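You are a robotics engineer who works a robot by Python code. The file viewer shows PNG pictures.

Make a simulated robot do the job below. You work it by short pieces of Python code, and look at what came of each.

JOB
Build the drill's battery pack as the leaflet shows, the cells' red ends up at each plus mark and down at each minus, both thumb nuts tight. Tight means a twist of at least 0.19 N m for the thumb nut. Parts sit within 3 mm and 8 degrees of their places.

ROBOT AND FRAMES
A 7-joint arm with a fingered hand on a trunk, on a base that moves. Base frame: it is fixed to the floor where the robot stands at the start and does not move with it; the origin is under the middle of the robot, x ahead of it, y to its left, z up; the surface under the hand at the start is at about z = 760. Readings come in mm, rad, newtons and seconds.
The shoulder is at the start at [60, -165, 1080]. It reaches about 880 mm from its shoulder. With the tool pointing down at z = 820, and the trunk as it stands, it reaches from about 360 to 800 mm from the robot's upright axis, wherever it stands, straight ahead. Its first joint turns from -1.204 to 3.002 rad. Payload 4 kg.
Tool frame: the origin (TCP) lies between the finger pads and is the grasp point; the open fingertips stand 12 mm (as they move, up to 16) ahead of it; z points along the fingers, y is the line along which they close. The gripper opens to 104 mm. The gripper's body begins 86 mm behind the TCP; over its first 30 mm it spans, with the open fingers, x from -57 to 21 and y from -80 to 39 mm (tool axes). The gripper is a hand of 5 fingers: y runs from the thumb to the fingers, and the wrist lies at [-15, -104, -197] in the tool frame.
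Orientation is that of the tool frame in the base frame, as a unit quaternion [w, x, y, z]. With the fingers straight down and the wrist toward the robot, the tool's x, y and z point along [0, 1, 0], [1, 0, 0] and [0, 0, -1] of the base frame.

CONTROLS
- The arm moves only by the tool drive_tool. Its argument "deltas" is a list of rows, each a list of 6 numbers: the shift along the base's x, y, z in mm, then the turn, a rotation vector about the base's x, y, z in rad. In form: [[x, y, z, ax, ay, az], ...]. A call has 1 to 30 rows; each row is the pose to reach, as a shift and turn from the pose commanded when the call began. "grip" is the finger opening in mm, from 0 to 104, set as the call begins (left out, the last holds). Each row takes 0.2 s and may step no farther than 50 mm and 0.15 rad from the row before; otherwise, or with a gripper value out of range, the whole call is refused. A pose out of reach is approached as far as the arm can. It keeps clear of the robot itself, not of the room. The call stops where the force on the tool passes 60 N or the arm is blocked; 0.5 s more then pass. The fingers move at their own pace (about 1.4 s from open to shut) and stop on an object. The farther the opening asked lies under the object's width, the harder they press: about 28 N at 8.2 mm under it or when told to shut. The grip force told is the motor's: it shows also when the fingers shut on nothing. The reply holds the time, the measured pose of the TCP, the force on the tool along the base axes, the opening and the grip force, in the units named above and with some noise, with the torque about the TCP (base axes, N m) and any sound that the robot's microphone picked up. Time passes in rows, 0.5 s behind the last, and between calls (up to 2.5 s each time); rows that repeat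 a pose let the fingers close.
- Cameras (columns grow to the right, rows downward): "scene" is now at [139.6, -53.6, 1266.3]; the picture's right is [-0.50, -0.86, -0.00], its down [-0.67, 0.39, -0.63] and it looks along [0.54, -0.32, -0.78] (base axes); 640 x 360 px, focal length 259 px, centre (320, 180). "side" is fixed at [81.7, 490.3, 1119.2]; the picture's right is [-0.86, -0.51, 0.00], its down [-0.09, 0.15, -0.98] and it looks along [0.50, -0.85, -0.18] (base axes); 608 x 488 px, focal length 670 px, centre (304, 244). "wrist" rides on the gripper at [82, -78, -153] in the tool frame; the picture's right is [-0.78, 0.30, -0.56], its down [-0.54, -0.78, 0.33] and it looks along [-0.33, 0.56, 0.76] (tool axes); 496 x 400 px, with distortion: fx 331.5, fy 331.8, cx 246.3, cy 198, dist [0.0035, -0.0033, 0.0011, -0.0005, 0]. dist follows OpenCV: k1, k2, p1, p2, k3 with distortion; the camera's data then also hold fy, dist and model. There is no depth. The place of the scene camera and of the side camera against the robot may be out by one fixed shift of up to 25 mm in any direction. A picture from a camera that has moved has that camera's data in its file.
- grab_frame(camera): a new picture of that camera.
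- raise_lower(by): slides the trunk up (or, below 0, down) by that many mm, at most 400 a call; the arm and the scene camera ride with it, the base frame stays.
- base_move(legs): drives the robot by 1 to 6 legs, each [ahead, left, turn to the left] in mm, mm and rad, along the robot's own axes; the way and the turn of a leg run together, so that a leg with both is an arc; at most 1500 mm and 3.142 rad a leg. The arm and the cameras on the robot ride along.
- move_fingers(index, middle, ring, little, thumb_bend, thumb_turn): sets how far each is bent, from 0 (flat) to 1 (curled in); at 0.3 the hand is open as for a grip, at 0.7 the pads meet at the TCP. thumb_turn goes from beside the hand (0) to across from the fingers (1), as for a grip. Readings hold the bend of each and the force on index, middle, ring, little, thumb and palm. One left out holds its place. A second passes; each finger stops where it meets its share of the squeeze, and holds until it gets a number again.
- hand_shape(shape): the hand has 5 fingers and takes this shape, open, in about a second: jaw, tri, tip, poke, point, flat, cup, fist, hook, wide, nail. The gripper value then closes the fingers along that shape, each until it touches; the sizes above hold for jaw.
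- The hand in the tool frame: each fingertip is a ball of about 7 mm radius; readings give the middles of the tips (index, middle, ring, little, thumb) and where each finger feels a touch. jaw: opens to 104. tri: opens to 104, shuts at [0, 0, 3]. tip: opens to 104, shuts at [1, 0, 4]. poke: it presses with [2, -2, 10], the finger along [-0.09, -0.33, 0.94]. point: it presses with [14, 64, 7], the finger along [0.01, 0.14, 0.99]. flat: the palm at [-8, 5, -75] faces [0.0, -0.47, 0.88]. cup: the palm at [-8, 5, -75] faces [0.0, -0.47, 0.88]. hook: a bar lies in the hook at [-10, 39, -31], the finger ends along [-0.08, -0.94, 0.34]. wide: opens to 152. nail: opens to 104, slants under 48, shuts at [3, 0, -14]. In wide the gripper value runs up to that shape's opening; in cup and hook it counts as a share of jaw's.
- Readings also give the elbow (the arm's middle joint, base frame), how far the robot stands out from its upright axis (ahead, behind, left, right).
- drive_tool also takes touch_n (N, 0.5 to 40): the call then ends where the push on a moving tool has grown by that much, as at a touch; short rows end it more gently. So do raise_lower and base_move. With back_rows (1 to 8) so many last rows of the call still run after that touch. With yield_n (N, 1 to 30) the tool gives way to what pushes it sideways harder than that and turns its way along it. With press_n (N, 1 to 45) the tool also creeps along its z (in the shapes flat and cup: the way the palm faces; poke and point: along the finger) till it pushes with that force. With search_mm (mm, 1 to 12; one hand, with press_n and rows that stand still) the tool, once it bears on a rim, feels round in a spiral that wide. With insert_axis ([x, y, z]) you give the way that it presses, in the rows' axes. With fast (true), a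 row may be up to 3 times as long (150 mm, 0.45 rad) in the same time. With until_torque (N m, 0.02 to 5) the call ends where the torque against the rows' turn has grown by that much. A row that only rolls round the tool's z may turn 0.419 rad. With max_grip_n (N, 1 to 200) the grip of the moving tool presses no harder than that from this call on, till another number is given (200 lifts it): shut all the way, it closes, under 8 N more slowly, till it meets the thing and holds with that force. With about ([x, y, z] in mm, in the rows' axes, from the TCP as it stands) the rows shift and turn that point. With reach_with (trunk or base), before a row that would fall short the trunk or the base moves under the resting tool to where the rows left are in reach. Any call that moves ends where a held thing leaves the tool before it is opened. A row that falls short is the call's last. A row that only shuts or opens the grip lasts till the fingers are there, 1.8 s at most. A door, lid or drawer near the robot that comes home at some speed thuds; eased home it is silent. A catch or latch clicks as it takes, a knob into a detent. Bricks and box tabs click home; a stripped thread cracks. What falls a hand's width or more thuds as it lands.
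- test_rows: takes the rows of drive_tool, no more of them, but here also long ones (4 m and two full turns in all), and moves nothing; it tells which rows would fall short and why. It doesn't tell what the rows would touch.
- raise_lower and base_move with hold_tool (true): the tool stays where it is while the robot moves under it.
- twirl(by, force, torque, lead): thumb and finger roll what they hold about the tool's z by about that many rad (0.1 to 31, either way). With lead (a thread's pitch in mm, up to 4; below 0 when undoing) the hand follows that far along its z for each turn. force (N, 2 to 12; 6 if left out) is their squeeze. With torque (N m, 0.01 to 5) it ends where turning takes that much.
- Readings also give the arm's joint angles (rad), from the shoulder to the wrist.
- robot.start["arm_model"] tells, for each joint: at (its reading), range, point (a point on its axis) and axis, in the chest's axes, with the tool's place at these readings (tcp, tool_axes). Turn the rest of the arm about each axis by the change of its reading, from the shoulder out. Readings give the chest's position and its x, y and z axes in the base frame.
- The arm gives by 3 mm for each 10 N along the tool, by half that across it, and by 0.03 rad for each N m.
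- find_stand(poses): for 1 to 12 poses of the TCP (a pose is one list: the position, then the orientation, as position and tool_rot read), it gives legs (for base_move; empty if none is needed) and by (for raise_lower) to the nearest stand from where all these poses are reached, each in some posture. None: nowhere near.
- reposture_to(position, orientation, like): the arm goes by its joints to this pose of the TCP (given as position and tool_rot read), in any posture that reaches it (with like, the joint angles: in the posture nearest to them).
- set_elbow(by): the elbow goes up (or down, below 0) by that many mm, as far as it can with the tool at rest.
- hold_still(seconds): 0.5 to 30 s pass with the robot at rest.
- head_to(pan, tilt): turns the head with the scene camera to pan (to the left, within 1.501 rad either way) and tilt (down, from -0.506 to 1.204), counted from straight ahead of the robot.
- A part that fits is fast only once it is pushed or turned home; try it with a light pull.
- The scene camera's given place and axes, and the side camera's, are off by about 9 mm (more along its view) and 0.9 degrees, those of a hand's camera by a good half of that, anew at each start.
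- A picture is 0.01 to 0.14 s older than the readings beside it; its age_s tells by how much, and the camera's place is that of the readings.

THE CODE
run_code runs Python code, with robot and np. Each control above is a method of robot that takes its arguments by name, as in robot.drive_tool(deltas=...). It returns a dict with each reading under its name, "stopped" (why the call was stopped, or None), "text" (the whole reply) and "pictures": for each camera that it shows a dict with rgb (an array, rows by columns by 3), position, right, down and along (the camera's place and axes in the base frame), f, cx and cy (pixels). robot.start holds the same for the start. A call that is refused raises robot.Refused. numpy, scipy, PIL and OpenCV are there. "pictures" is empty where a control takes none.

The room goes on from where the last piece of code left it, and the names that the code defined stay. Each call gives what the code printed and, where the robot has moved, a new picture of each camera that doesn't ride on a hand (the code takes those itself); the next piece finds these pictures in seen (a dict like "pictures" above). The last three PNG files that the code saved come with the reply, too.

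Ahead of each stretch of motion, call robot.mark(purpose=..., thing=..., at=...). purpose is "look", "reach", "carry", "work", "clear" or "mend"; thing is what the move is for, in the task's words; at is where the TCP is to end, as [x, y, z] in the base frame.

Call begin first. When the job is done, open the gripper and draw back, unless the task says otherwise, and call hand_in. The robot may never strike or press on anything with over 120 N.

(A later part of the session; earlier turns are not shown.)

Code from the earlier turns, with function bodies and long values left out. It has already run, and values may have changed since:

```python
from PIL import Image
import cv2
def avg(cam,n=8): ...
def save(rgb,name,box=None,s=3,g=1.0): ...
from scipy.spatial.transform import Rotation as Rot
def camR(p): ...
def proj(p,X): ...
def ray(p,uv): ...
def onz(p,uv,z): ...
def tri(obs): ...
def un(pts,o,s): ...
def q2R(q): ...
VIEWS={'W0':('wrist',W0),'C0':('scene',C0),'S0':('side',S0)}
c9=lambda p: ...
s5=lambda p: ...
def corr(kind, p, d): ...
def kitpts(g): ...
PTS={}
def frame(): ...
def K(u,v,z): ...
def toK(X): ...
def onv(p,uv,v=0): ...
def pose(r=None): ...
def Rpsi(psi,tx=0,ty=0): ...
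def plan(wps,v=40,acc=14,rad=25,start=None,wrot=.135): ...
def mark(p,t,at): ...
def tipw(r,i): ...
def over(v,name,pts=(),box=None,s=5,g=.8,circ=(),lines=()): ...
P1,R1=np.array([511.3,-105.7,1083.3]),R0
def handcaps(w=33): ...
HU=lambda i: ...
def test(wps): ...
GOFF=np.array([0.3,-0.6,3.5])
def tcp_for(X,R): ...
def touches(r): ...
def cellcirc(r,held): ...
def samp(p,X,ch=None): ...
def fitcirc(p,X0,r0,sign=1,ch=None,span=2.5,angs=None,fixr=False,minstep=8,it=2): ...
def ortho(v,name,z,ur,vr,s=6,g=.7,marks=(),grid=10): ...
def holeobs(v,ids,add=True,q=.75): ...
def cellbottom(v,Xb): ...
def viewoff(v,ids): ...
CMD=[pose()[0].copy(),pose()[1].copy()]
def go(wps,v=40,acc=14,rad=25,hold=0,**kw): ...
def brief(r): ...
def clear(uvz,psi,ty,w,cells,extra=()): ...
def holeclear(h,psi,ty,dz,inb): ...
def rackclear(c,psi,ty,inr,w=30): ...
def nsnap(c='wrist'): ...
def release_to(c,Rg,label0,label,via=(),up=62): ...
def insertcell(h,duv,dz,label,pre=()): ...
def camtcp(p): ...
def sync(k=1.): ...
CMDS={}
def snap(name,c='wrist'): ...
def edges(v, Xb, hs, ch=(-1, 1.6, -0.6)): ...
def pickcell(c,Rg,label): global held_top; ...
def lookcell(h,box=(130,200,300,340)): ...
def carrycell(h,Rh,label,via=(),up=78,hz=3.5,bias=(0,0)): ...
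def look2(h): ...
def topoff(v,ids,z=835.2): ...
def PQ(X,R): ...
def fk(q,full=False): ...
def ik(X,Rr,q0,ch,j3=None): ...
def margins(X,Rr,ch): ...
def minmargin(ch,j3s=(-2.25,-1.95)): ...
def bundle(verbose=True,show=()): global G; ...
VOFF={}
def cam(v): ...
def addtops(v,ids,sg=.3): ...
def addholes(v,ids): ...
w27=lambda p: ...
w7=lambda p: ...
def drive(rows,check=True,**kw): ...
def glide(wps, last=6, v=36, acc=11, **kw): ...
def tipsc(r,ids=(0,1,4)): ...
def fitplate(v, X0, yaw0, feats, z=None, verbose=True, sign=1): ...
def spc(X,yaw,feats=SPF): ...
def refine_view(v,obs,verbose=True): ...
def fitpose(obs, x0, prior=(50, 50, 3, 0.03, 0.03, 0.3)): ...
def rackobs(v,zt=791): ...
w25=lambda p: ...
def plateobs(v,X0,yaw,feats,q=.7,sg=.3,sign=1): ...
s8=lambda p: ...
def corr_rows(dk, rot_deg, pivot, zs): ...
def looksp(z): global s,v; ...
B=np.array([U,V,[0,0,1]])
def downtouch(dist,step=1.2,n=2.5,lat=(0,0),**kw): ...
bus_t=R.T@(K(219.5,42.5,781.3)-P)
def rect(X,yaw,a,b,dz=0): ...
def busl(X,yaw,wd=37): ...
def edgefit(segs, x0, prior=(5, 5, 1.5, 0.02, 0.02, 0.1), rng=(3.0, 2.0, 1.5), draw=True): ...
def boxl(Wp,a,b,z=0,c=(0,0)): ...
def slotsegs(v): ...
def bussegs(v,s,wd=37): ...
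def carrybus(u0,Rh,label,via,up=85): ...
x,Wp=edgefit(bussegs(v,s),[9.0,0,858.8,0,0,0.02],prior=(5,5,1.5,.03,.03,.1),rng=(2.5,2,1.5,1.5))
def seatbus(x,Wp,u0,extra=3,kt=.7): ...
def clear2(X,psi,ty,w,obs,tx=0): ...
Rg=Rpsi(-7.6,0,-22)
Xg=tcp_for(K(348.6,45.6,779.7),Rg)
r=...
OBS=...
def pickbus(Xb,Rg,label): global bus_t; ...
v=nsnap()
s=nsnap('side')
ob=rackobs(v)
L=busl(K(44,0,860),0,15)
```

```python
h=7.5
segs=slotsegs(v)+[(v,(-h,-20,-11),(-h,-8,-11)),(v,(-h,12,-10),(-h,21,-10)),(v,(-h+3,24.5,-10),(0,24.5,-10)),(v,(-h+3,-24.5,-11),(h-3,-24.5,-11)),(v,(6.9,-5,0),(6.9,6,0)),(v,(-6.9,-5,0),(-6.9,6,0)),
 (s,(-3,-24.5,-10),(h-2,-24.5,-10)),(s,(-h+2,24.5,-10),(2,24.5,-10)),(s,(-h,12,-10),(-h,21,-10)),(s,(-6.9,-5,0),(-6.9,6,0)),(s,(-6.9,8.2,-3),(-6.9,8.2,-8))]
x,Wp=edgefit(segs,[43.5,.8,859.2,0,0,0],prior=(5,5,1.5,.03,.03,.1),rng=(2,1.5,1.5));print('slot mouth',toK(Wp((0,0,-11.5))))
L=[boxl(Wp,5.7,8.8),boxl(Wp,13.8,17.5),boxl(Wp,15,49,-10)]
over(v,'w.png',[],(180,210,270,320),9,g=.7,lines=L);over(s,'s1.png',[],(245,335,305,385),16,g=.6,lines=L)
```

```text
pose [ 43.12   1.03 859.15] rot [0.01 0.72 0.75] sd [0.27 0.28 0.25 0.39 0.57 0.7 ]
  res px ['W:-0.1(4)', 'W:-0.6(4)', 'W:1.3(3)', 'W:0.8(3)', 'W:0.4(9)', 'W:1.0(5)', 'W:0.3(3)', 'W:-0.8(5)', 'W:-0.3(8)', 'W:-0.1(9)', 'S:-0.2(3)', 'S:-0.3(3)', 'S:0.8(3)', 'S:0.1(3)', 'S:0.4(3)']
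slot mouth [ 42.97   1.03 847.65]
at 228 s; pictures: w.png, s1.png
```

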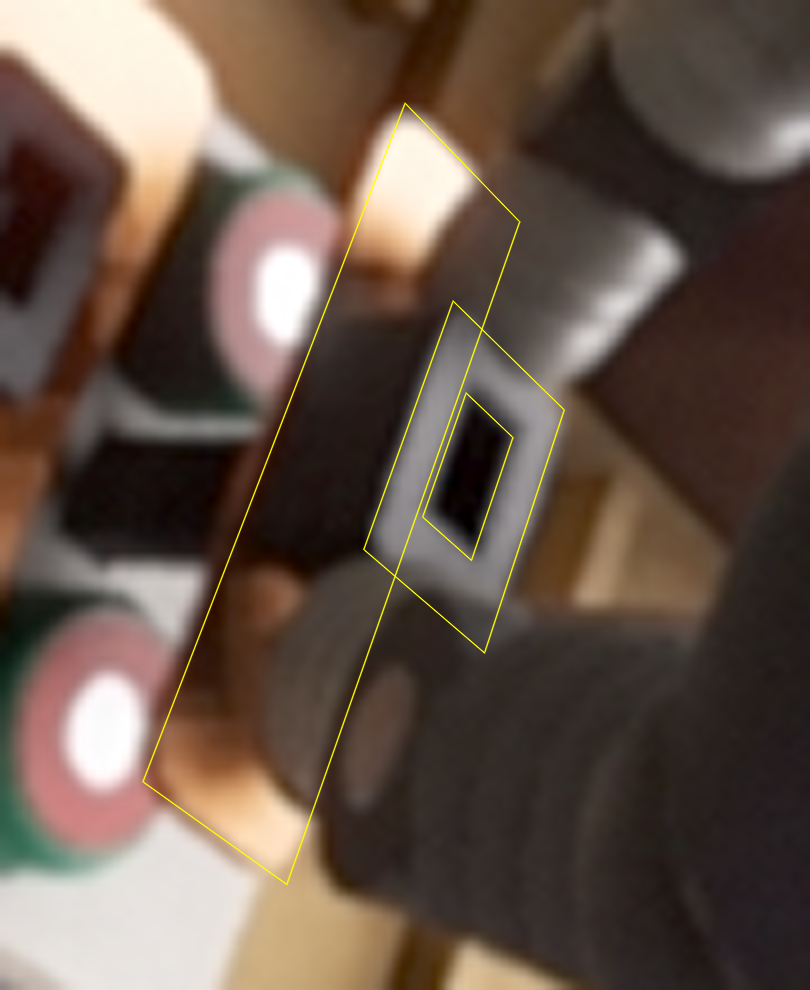

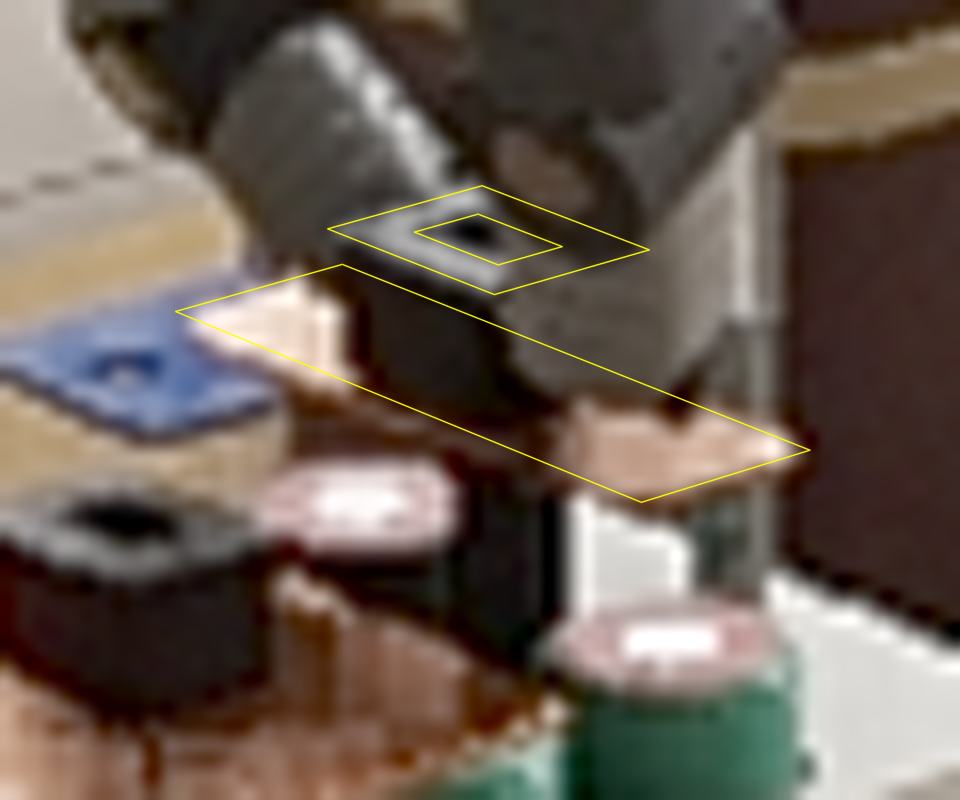

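```python
zm=seatbus(x,Wp,43.9,extra=2.5,kt=.3)
v=nsnap();s=nsnap('side')
over(s,'s1.png',[],(220,335,320,405),9,g=.6,lines=busl(K(44,0,846.8),0,15)[2:])
OBS+=[('W62','bR',w27((157,234)),.4),('W70','bR',w27((753,146)),.8),('S0','bL',un((1015,240),(50,310),5),.5),('W0','bL',w25((567,750)),.5),('W51','bL',w27((559,307)),.8),('W78','bL',un((1135,112),(20,150),4.5),1.)]
bundle(show=['bL','bR','covL','covR','fuse','nutA','nutB','busN'])
o,U,V=frame();B=np.array([U,V,[0,0,1]])
a=ortho('W62',None,PTS['bR'][2],(120,310),(140,230),s=7,g=.8);b=ortho('W0',None,PTS['bR'][2],(120,310),(140,230),s=7,g=.8)
Image.fromarray(np.vstack([a,b])).save('w1.png')
save(cv2.warpAffine(VIEWS['W55'][1]['rgb'],cv2.getRotationMatrix2D((390,105),50,1)+np.array([[0,0,-250],[0,0,0]]),(280,200)),'w.png',None,5,.9)
```

```text
t 231.2 K [ 43.44  -0.25 850.2 ] psi -0.6 tilt [21.48 -0.09] F [-0.19  0.26 -0.6 ] w 14.1 g 6.1 ff [5.3, 0.0, 0.0, 0.0, 4.9, 0.0]
    touch: [[1.1, 8.5, 4.4], -, -, -, [1.6, -9.2, 4.0]]
    stopped in row 12: the force on the tool changed by as much as was asked; the commanded pose now lies on the row's line, as far along as the tool got
    meas-cmd (u,v,z) [-0.39  0.72  0.  ] rot [ 0.14 -0.22  0.12]
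mouth now at 835.8544251112777
rms 0.41714607033907547
{'wrist': array([ 7.45,  0.86, -1.16,  0.33,  0.13,  0.31]), 'scene': array([18.13, 11.67,  8.84, -0.87,  0.01,  0.71]), 'side': array([ 7.57, 10.75,  6.05, -0.34,  0.48, -0.16])}
[ 466.21  -60.71  800.3    -0.31   22.01   34.     63.97   81.06  614.9  -103.92  834.56   -0.31   41.99   59.72] [-17.65 -17.48]
bL [153.42 185.14 772.03]
bR [282.96 185.07 770.84]
covL [149.67 109.81 840.59]
covR [277.86 109.02 840.74]
fuse [396.08  45.19 786.24]
nutA [320.42 -15.89 783.21]
nutB [335.14 102.88 784.05]
busN [348.2   45.78 781.25]
out ('W51', 'bL', array([206.72, 113.39]), 0.8) [2.3  2.23]
at 231 s; pictures: scene, side, s1.png, w1.png, w.png
```

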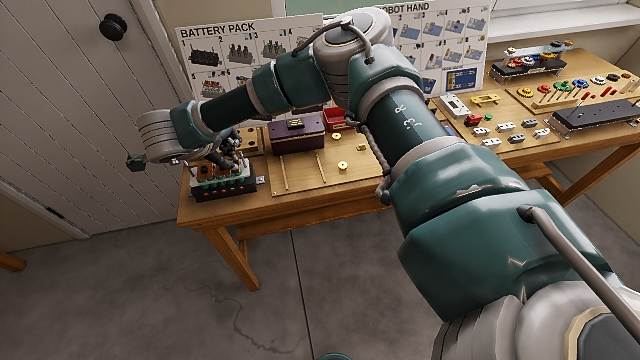

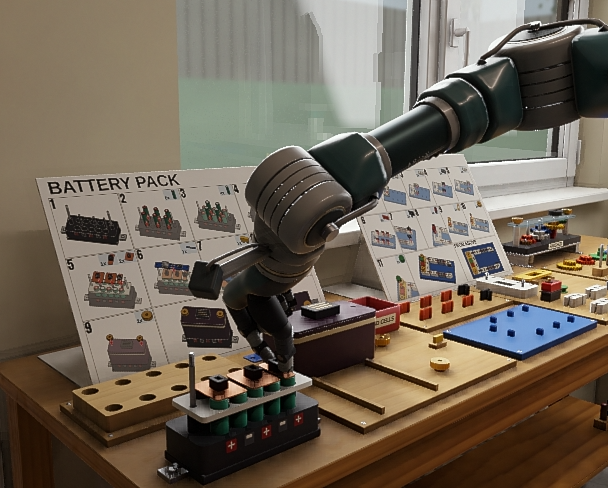

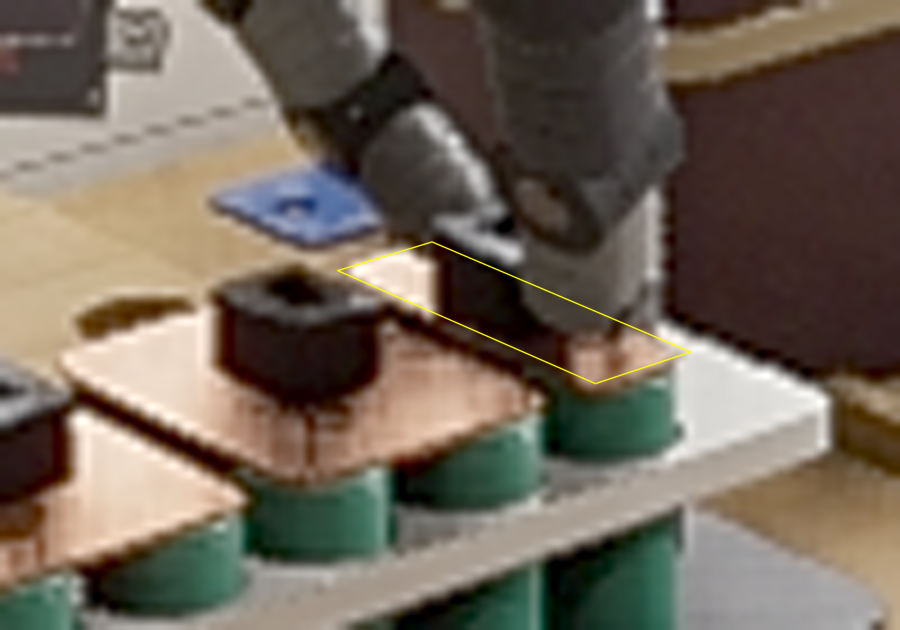

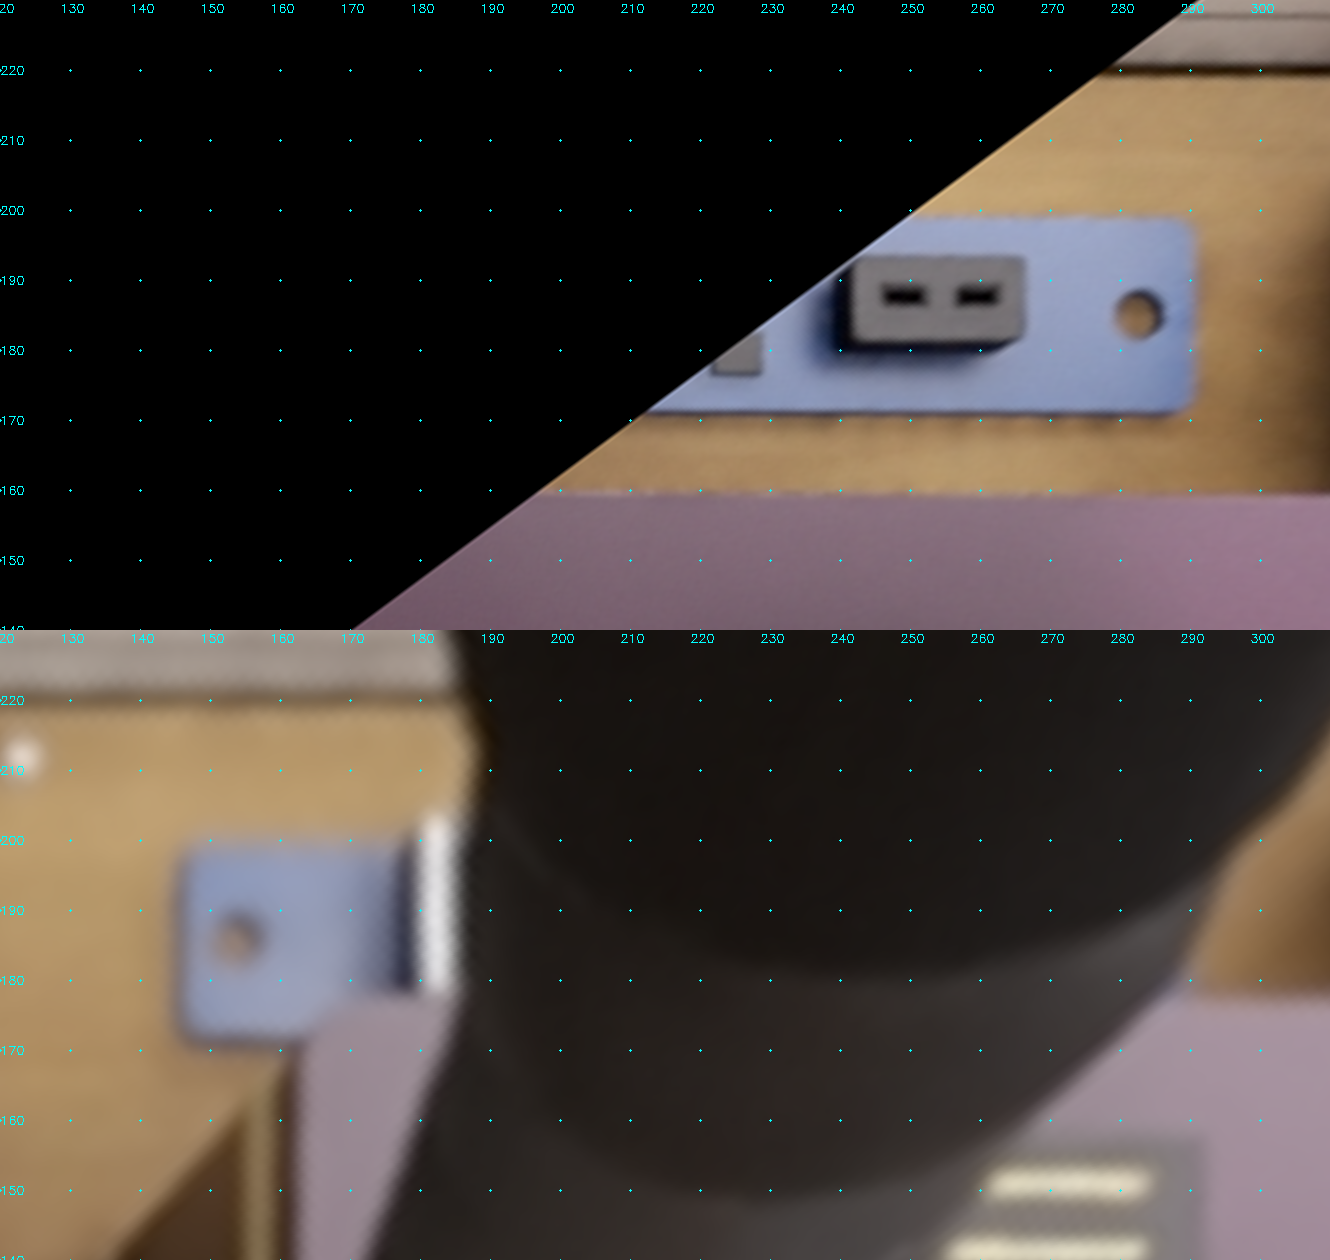

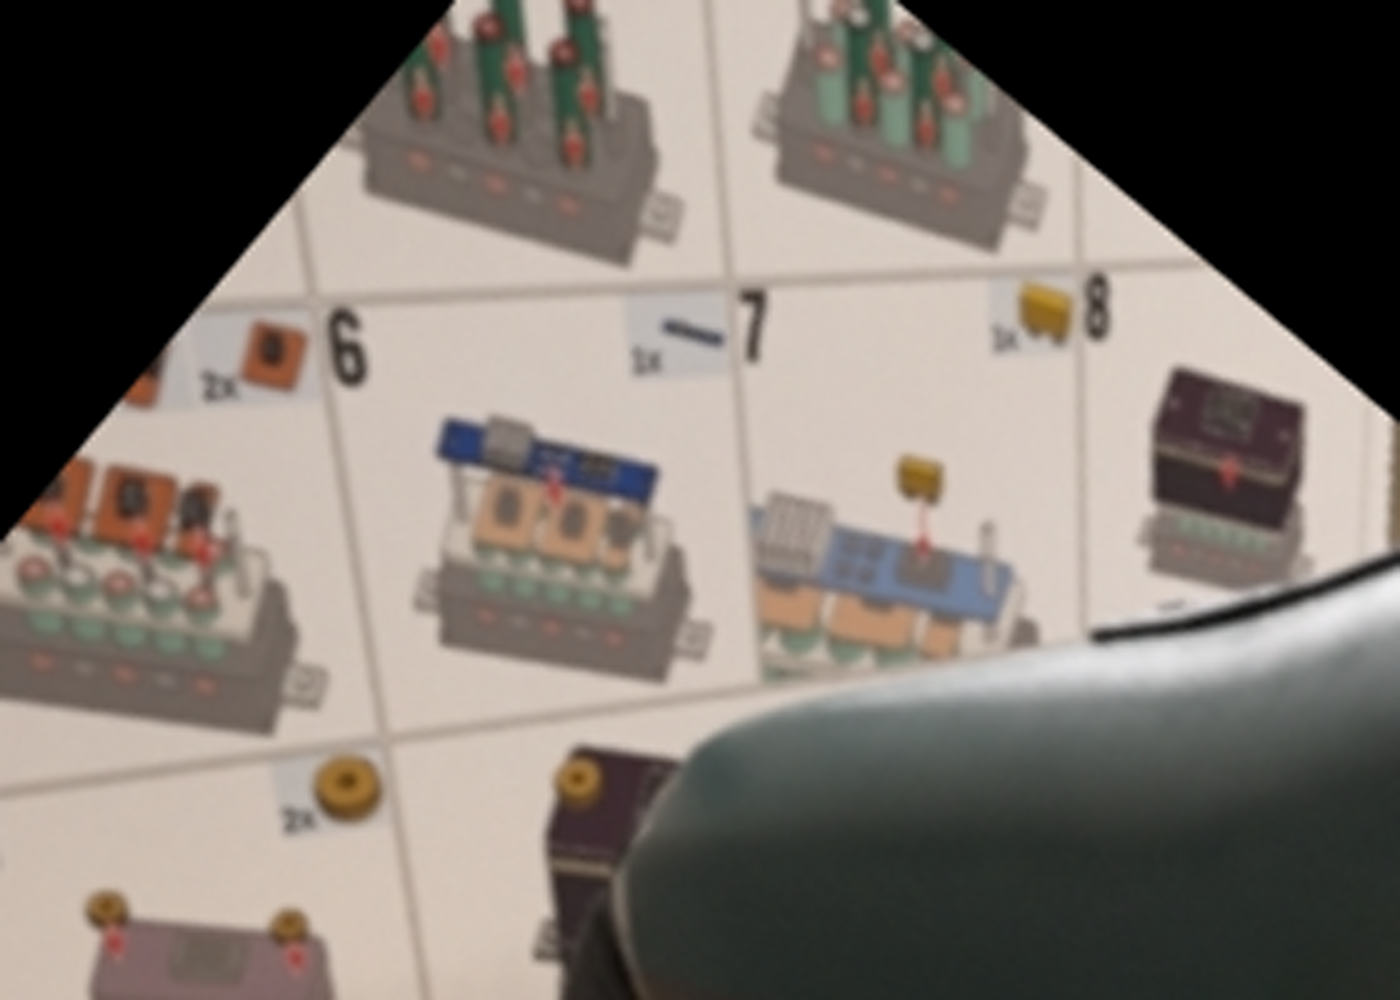

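```python
def planeview(v,O,e1,e2,r1,r2,s=6,g=.6,grid=10):
    p=cam(v); uu,vv=np.meshgrid(np.arange(r1[0],r1[1],1/s),np.arange(r2[1],r2[0],-1/s))
    uv=proj(p,(O+uu[...,None]*e1+vv[...,None]*e2).reshape(-1,3)).astype(np.float32)
    a=cv2.remap((255*(np.asarray(p['rgb'],np.float32)/255)**g).astype(np.float32),uv[:,0].reshape(uu.shape),uv[:,1].reshape(uu.shape),cv2.INTER_CUBIC)
    a=np.clip(a,0,255).astype(np.uint8).copy(); T=lambda u,v:(int(round((u-r1[0])*s)),int(round((r2[1]-v)*s)))
    for u in np.arange(np.ceil(r1[0]/grid)*grid,r1[1],grid):
        cv2.putText(a,'%d'%u,(T(u,0)[0]-10,12),0,.4,(0,255,255),1)
        for w_ in np.arange(np.ceil(r2[0]/grid)*grid,r2[1],grid): cv2.circle(a,T(u,w_),1,(0,255,255),-1)
    for w_ in np.arange(np.ceil(r2[0]/grid)*grid,r2[1],grid): cv2.putText(a,'%d'%w_,(0,T(0,w_)[1]+4),0,.4,(0,255,255),1)
    return a
P,R=CMDS['S71'];d=P-cam('S71')['position'];print(R.T@d/np.linalg.norm(d))
a=planeview('S71',P+R[:,0]*3,-R[:,1],-R[:,2],(-70,100),(-20,140),s=6,g=.55)
Image.fromarray(a).save('s1.png')
ortho('W62','w1.png',840.7,(130,300),(65,155),s=8,g=.8)
print('leaflet foot',[toK(onz(cam('W62'),w27(q),z)) for q in[(0,148),(170,30)] for z in(760,769.6)])
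for vv_,uv in [('S0',un((1057,178),(50,310),5)),('S0',un((1057,228),(50,310),5))]: print(toK(onv(cam(vv_),uv,196)))
print(toK(onz(cam('W0'),w25((608,761)),784)),toK(onz(cam('W0'),w25((608,761)),787)))
over('S0','s2.png',[],(235,330,280,370),22,g=.8,lines=[[K(176,196,z) for z in(771.3,786)],[K(176,196,786),K(176,174,786)]])
```

```text
[-0.94  0.17  0.31]
leaflet foot [array([284.33, 225.01, 760.  ]), array([278.15, 220.34, 769.6 ]), array([349.88, 225.3 , 760.  ]), array([340.88, 220.61, 769.6 ])]
[177.88 196.   781.6 ]
[177.74 196.   766.36]
[176.59 194.98 784.  ] [175.3  193.45 787.  ]
at 231 s; pictures: s1.png, w1.png, s2.png
```

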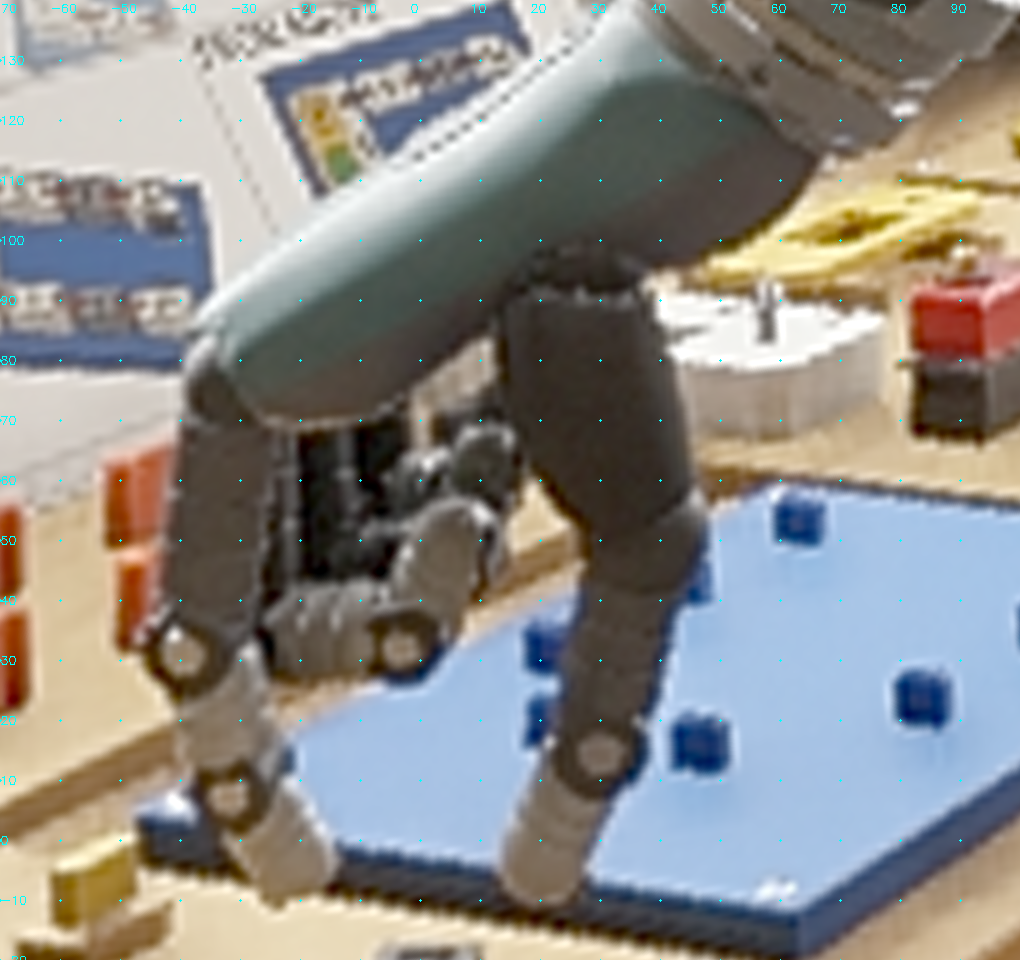

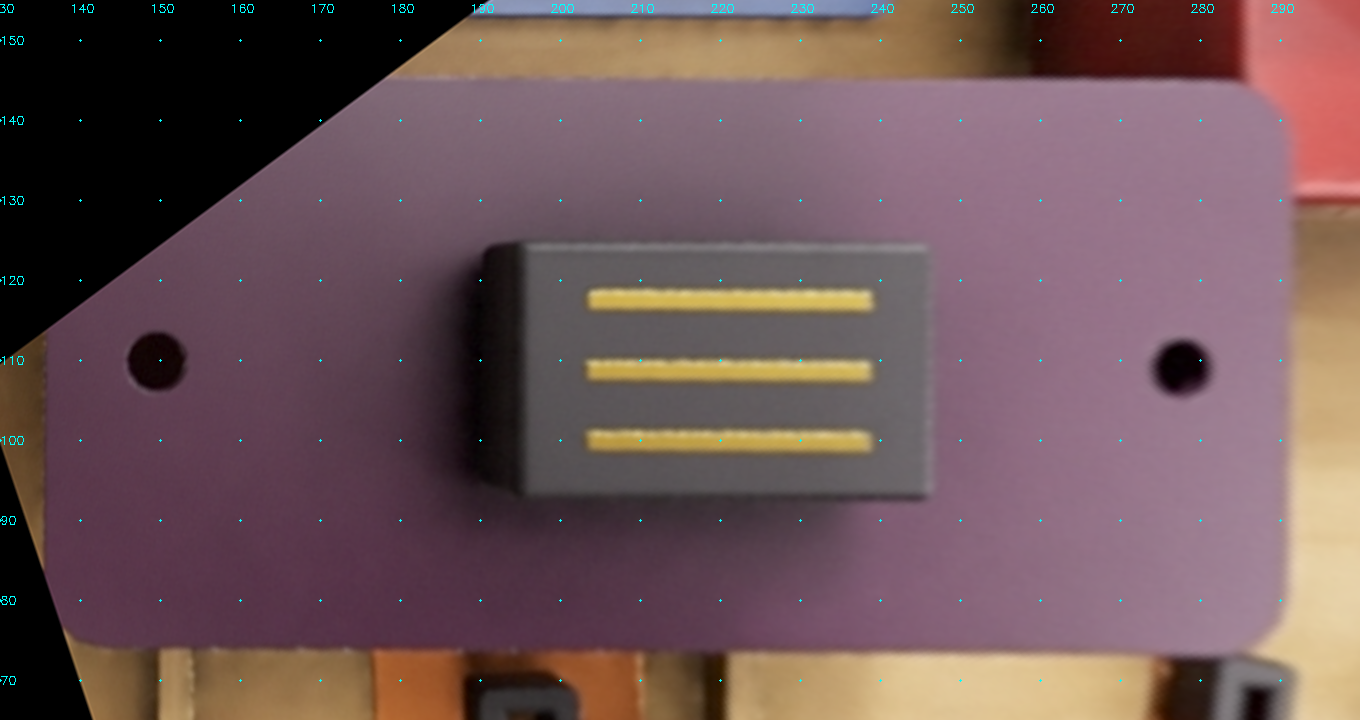

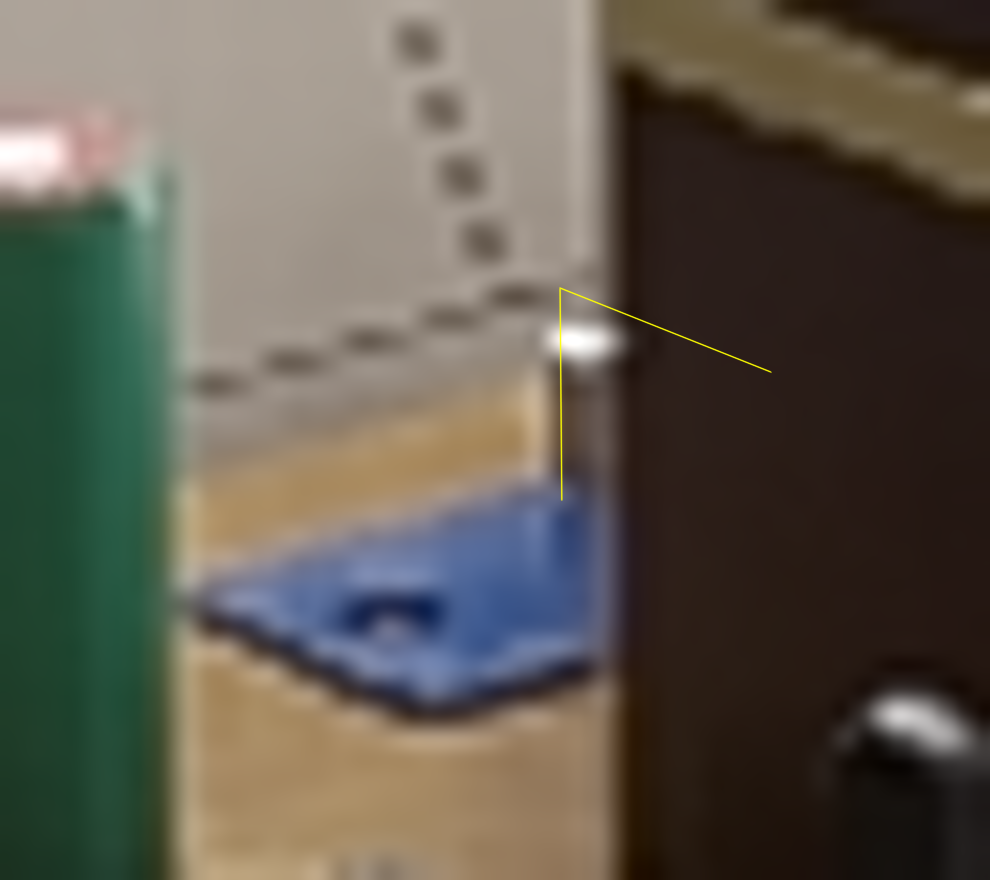

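```python
mark('clear','narrow busbar',CMD[0]+[0,0,60])
r=drive([[0]*6],grip=27)
Rg=Rpsi(0,-4,0);print('lean',B@Rg[:,2])
if (B@Rg[:,2])[1]>0: Rg=Rpsi(0,4,0)
print('lean',B@Rg[:,2])
Xg=K(189,194,878)
mark('reach','circuit board',K(189,194,782))
r=glide([(CMD[0]+[0,0,62],CMD[1],18),(Xg+[0,0,32],Rg,22),(Xg,Rg)],last=3,v=42,acc=12)
LAST=robot.hand_shape(shape='tri');brief(LAST)
v=nsnap();s=nsnap('side');print(v,s)
over(v,'w.png',[PTS[n] for n in['covL','covR','bL','bR','rFR']],None,2.7,g=.8)
over(s,'s1.png',[],(170,335,310,425),8,g=.6,lines=busl(K(44,0,846.8),0,15)[1:])
```

```text
t 232.8 K [ 43.31  -0.3  850.6 ] psi -0.6 tilt [21.48 -0.09] F [0.32 0.31 0.  ] w 26.1 g 0.1 ff [0.0, 0.0, 0.1, 0.0, 0.0, 0.0]
    mean force: [-0.03, -0.17, -0.09]
    meas-cmd (u,v,z) [-0.48  0.69  0.4 ] rot [ 0.14 -0.22  0.12]
lean [-0.    0.07 -1.  ]
lean [ 0.   -0.07 -1.  ]
t 236.1 K [188.   194.42 877.  ] psi 0.3 tilt [ 0.03 -3.85] F [ 0.59 -0.55  0.2 ] w 26.1 g 0.0 ff [0.0, 0.0, 0.0, 0.0, 0.1, 0.0]
    meas-cmd (u,v,z) [-1.    0.42 -1.  ] rot [-0.06 -0.14  0.31]
t 237.0 K [188.   194.42 877.  ] psi 0.3 tilt [-0.13 -3.87] F [-0.16  0.16 -0.8 ] w 94.0 g 0.0 ff [0.0, 0.1, 0.0, 0.0, 0.0, 0.0]
W82 S83
at 237 s; pictures: scene, side, w.png, s1.png
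```

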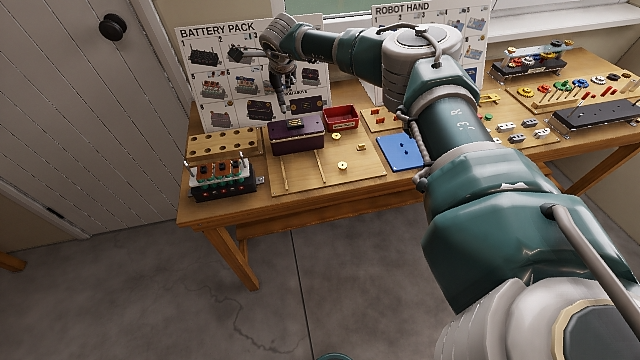

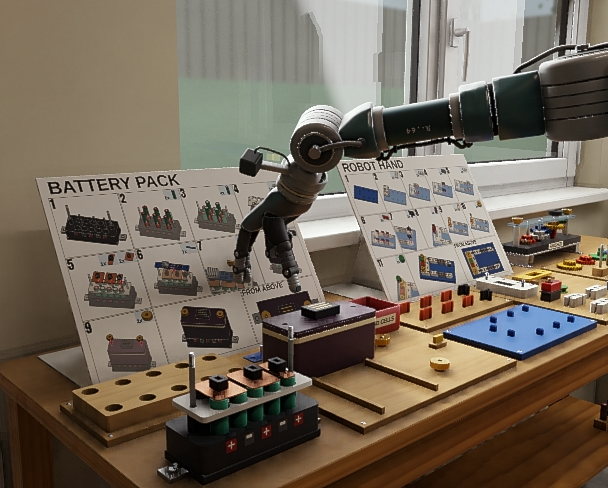

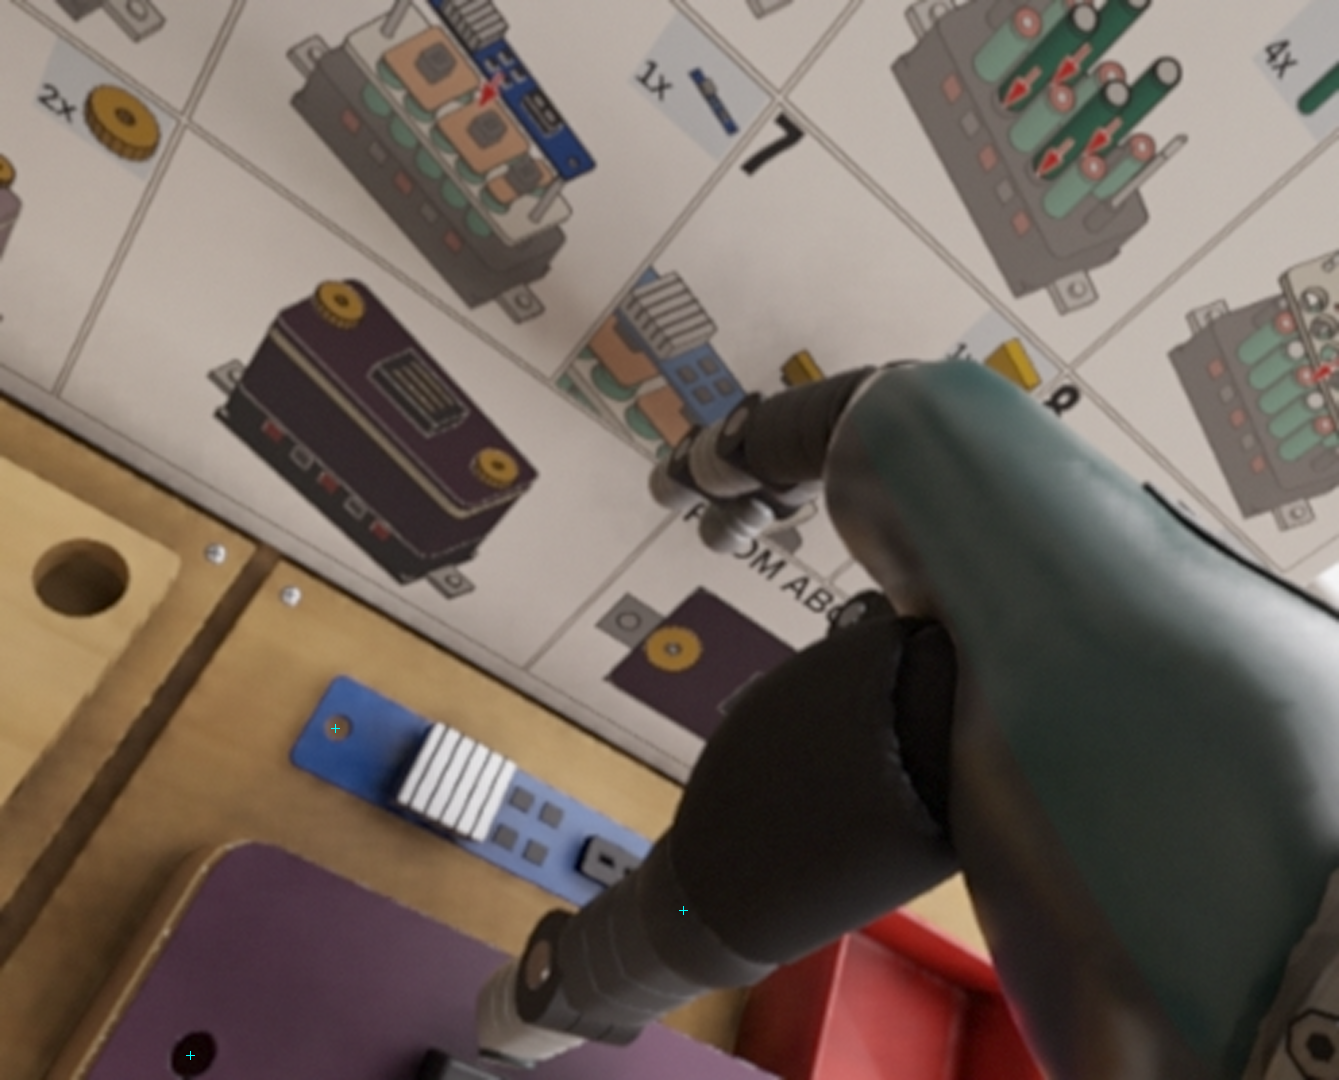

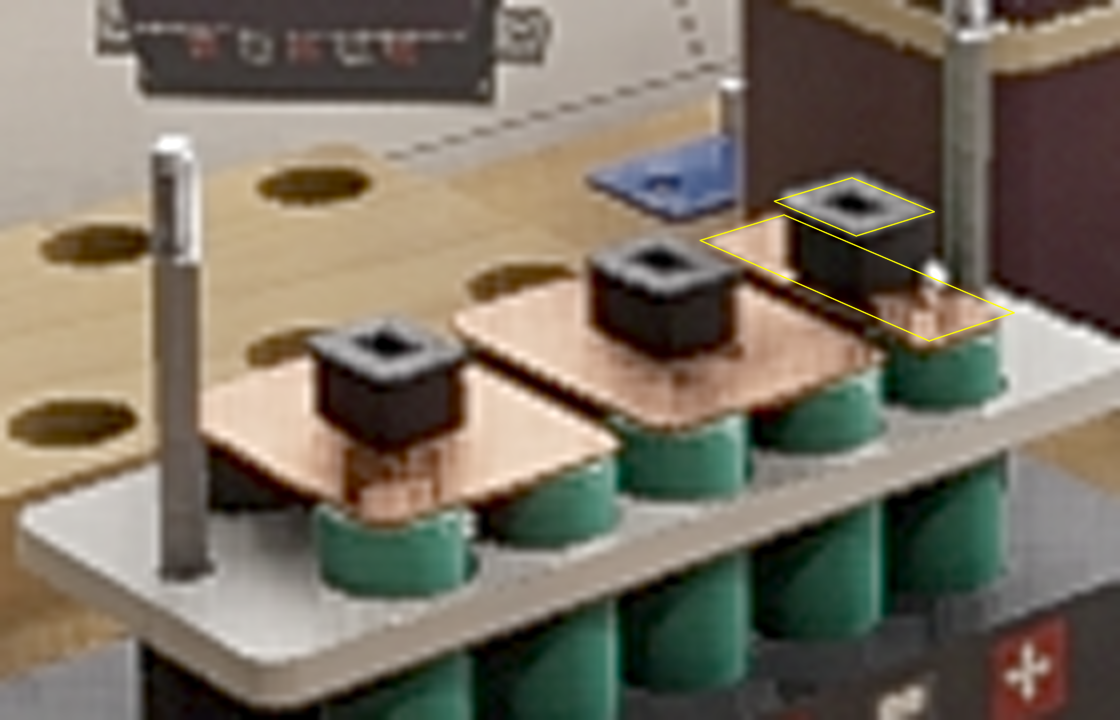

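```python
OBS[:]=[o for o in OBS if not(o[0]=='W51' and o[1]=='bL')]
OBS+=[('W82',n,w27(uv),sg) for n,(uv,sg) in dict(bL=((338,729),.4),covL=((193,1054),.5),pBL=((291,596),.4),rBR=((216,553),.4),hsBL=((441,725),.5),sock1=((608,860),.5)).items()]
OBS+=[('W51','pBL',w27((524,232)),.5),('W51','rBR',w27((480,200)),.5),('W0','pBL',w25((556,686)),.5),('S0','hsBL',un((570,341),(235,330),22),.5),('W0','hsBL',w25((608,761)),.6),('W62','sock1',w27((48,311)),.4)]
for i in (4,9):
    f=fitcirc(cam('W82'),K(80.1,185.1 if i==4 else 125.2,789.6),9.6,span=3)
    if f: print(i,toK(f[0]),f[1:])
bundle(show=['bL','bR','covL','covR','hsBL','sock1','pBL'])
o,U,V=frame();B=np.array([U,V,[0,0,1]]);print(B@camR(cam('W82'))@VOFF['W82'][:3])
a=ortho('W82',None,PTS['hsBL'][2],(135,270),(160,235),s=9,g=.8);b=ortho('W82',None,771.3,(135,270),(160,235),s=9,g=.8)
Image.fromarray(np.vstack([a,b])).save('w1.png')
# leaflet plane from printed marks seen in two views
for n,ob in dict(a=[('W82',w27((673,649))),('W51',w27((759,279))),('C0',un((283,89),(285,105),9))],b=[('W82',w27((340,302))),('W51',w27((576,13)))],c=[('W82',w27((124,118))),('W55',w27((822,228)))]).items():
    X,e=tri([(cam(v_),uv) for v_,uv in ob]);print(n,toK(X),np.round(e,1))
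```

```text
4 [ 80.13 185.69 789.6 ] (np.float64(9.798557548920826), 1.0)
rms 0.39611953089424207
{'wrist': array([ 7.44,  0.91, -1.12,  0.33,  0.12,  0.32]), 'scene': array([17.96, 11.75,  8.75, -0.86,  0.03,  0.71]), 'side': array([ 7.35, 10.87,  6.02, -0.33,  0.49, -0.15])}
[ 466.24  -60.7   800.27   -0.31   22.01   34.     63.95   81.06  614.93 -103.94  834.55   -0.31   41.99   59.73] [-17.65 -17.49]
bL [154.07 184.98 771.83]
bR [283.13 185.15 770.87]
covL [149.75 109.89 840.57]
covR [277.98 109.05 840.72]
hsBL [177.76 197.02 781.53]
sock1 [247.47 186.77 774.29]
pBL [123.61 212.12 769.98]
[-0.02 -0.12 -0.68]
a [227.57 246.48 804.77] [0.3 0.4 0.2]
b [ 92.09 263.14 834.93] [0.2 0.1]
c [ 33.69 267.82 838.83] [0.8 0.4]
at 237 s; pictures: w1.png
```

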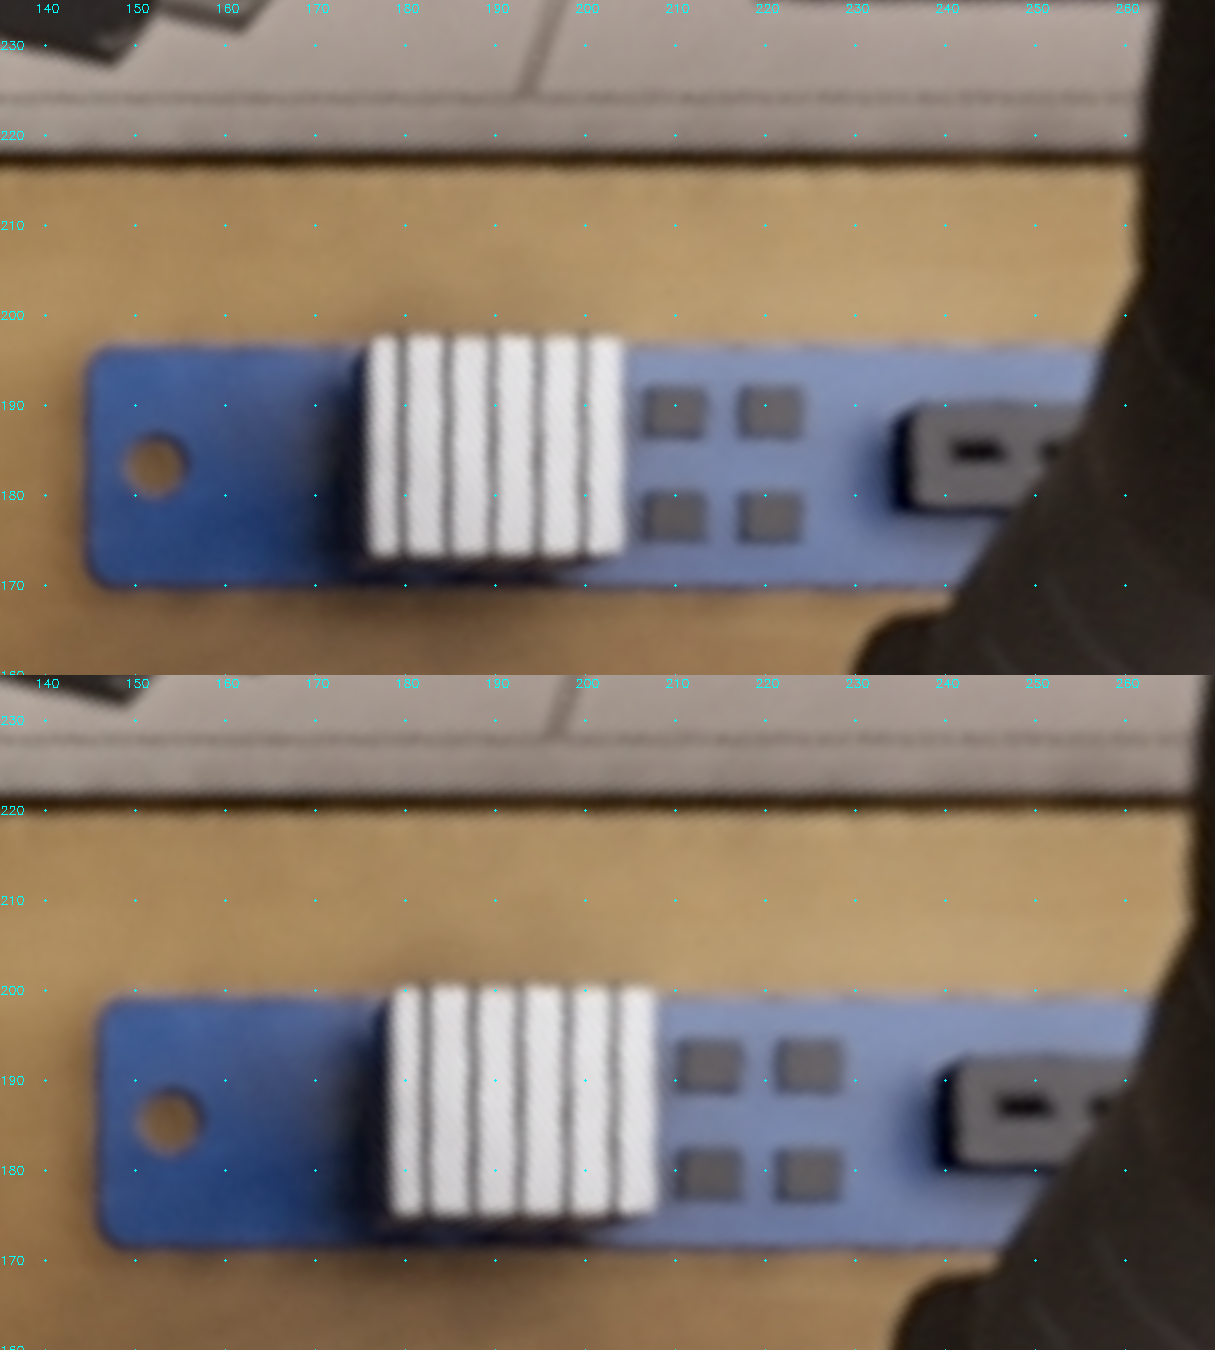

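```python
ims=[]
for sv,PR in [('S71',CMDS['S71']),('S53',CMDS['S53']),('S56',CMDS['S56']),('S0',(P1,R1))]:
    P,R=PR;d=P-cam(sv)['position'];print(sv,R.T@d/np.linalg.norm(d))
    ims.append(planeview(sv,P+R[:,0]*2.5,-R[:,1],-R[:,2],(5,75),(-15,105),s=5,g=.5))
Image.fromarray(np.hstack(ims)).save('s1.png')
```

```text
S71 [-0.94  0.17  0.31]
S53 [-0.72  0.58  0.38]
S56 [-0.56  0.77  0.31]
S0 [-0.8   0.59  0.03]
at 237 s; pictures: s1.png
```

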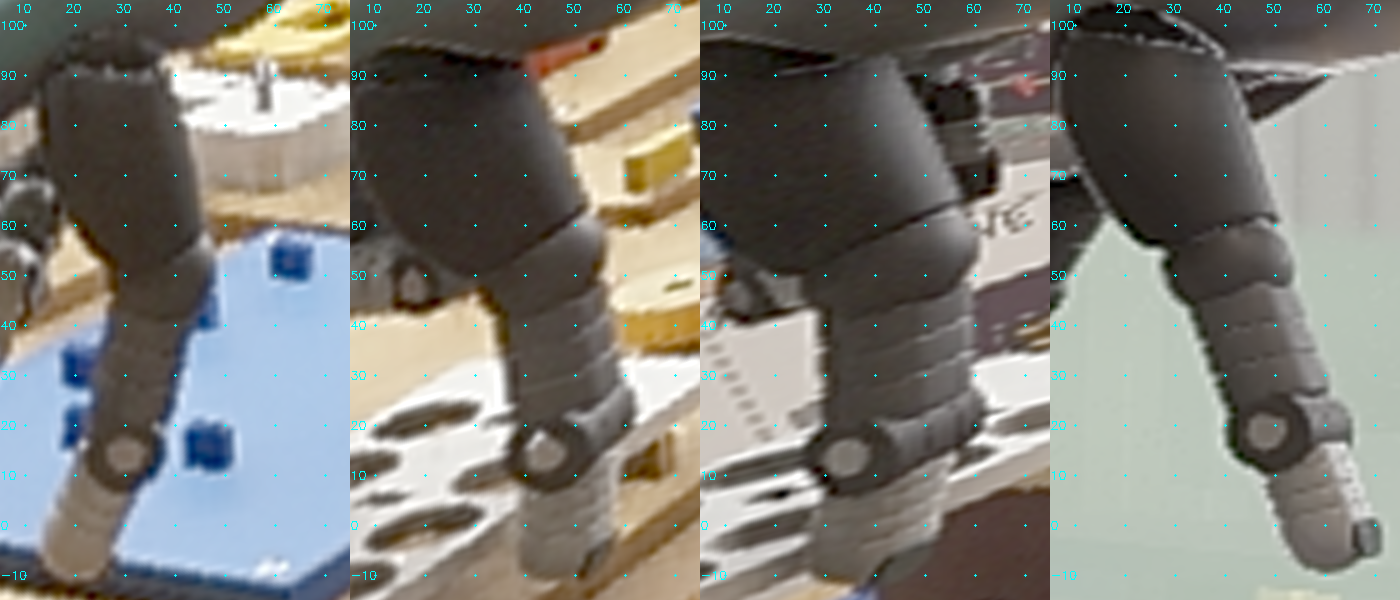

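```python
LAST=robot.move_fingers(index=.635,middle=.635,thumb_bend=.5);brief(LAST);print(LAST['fingertips'],LAST['bend'])
Rg=Rpsi(0,3,0);Xg=K(190.3,197.2,782.3)
mark('reach','circuit board',Xg)
r=glide([(Xg+[0,0,75],Rg,10),(Xg+[0,0,22],Rg)],last=4,v=20,acc=8);print(r['fingertips'])
v=nsnap();s=nsnap('side');print(v,s)
over(v,'w.png',[PTS[n] for n in['covL','covR','bL','bR','pBL','rBR','hsBL']],None,2.7,g=.7,circ=tipsc(r))
over(s,'s1.png',[],(220,260,320,370),9,g=.6,circ=tipsc(r))
```

```text
t 240.7 K [188.   194.42 877.  ] psi 0.3 tilt [-0.13 -3.87] F [-0.22  0.35  0.3 ] w 63.1 g 0.1 ff [0.1, 0.0, 0.0, 0.1, 0.0, 0.0]
    mean force: [-0.01, 0.02, 0.05]
[[7.2, 38.5, 7.3], [-12.4, 38.6, 5.3], [-25.1, -6.7, -55.6], [-36.1, -7.4, -61.6], [4.2, -38.7, 3.7]] [0.43, 0.45, 0.95, 0.96, 0.44, 0.97]
t 243.1 K [190.01 197.68 802.9 ] psi 0.3 tilt [ 0.16 -3.09] F [-0.16 -0.47  0.3 ] w 36.4 g 0.0 ff [0.1, 0.0, 0.1, 0.0, 0.1, 0.1]
    meas-cmd (u,v,z) [-0.29  0.48 -1.4 ] rot [-0.11  0.13  0.32]
[[6.0, 17.2, 3.5], [-11.1, 16.9, 3.7], [-25.1, -6.7, -55.6], [-36.1, -7.4, -61.6], [4.6, -34.9, 3.0]]
W84 S85
at 243 s; pictures: scene, side, w.png, s1.png
```

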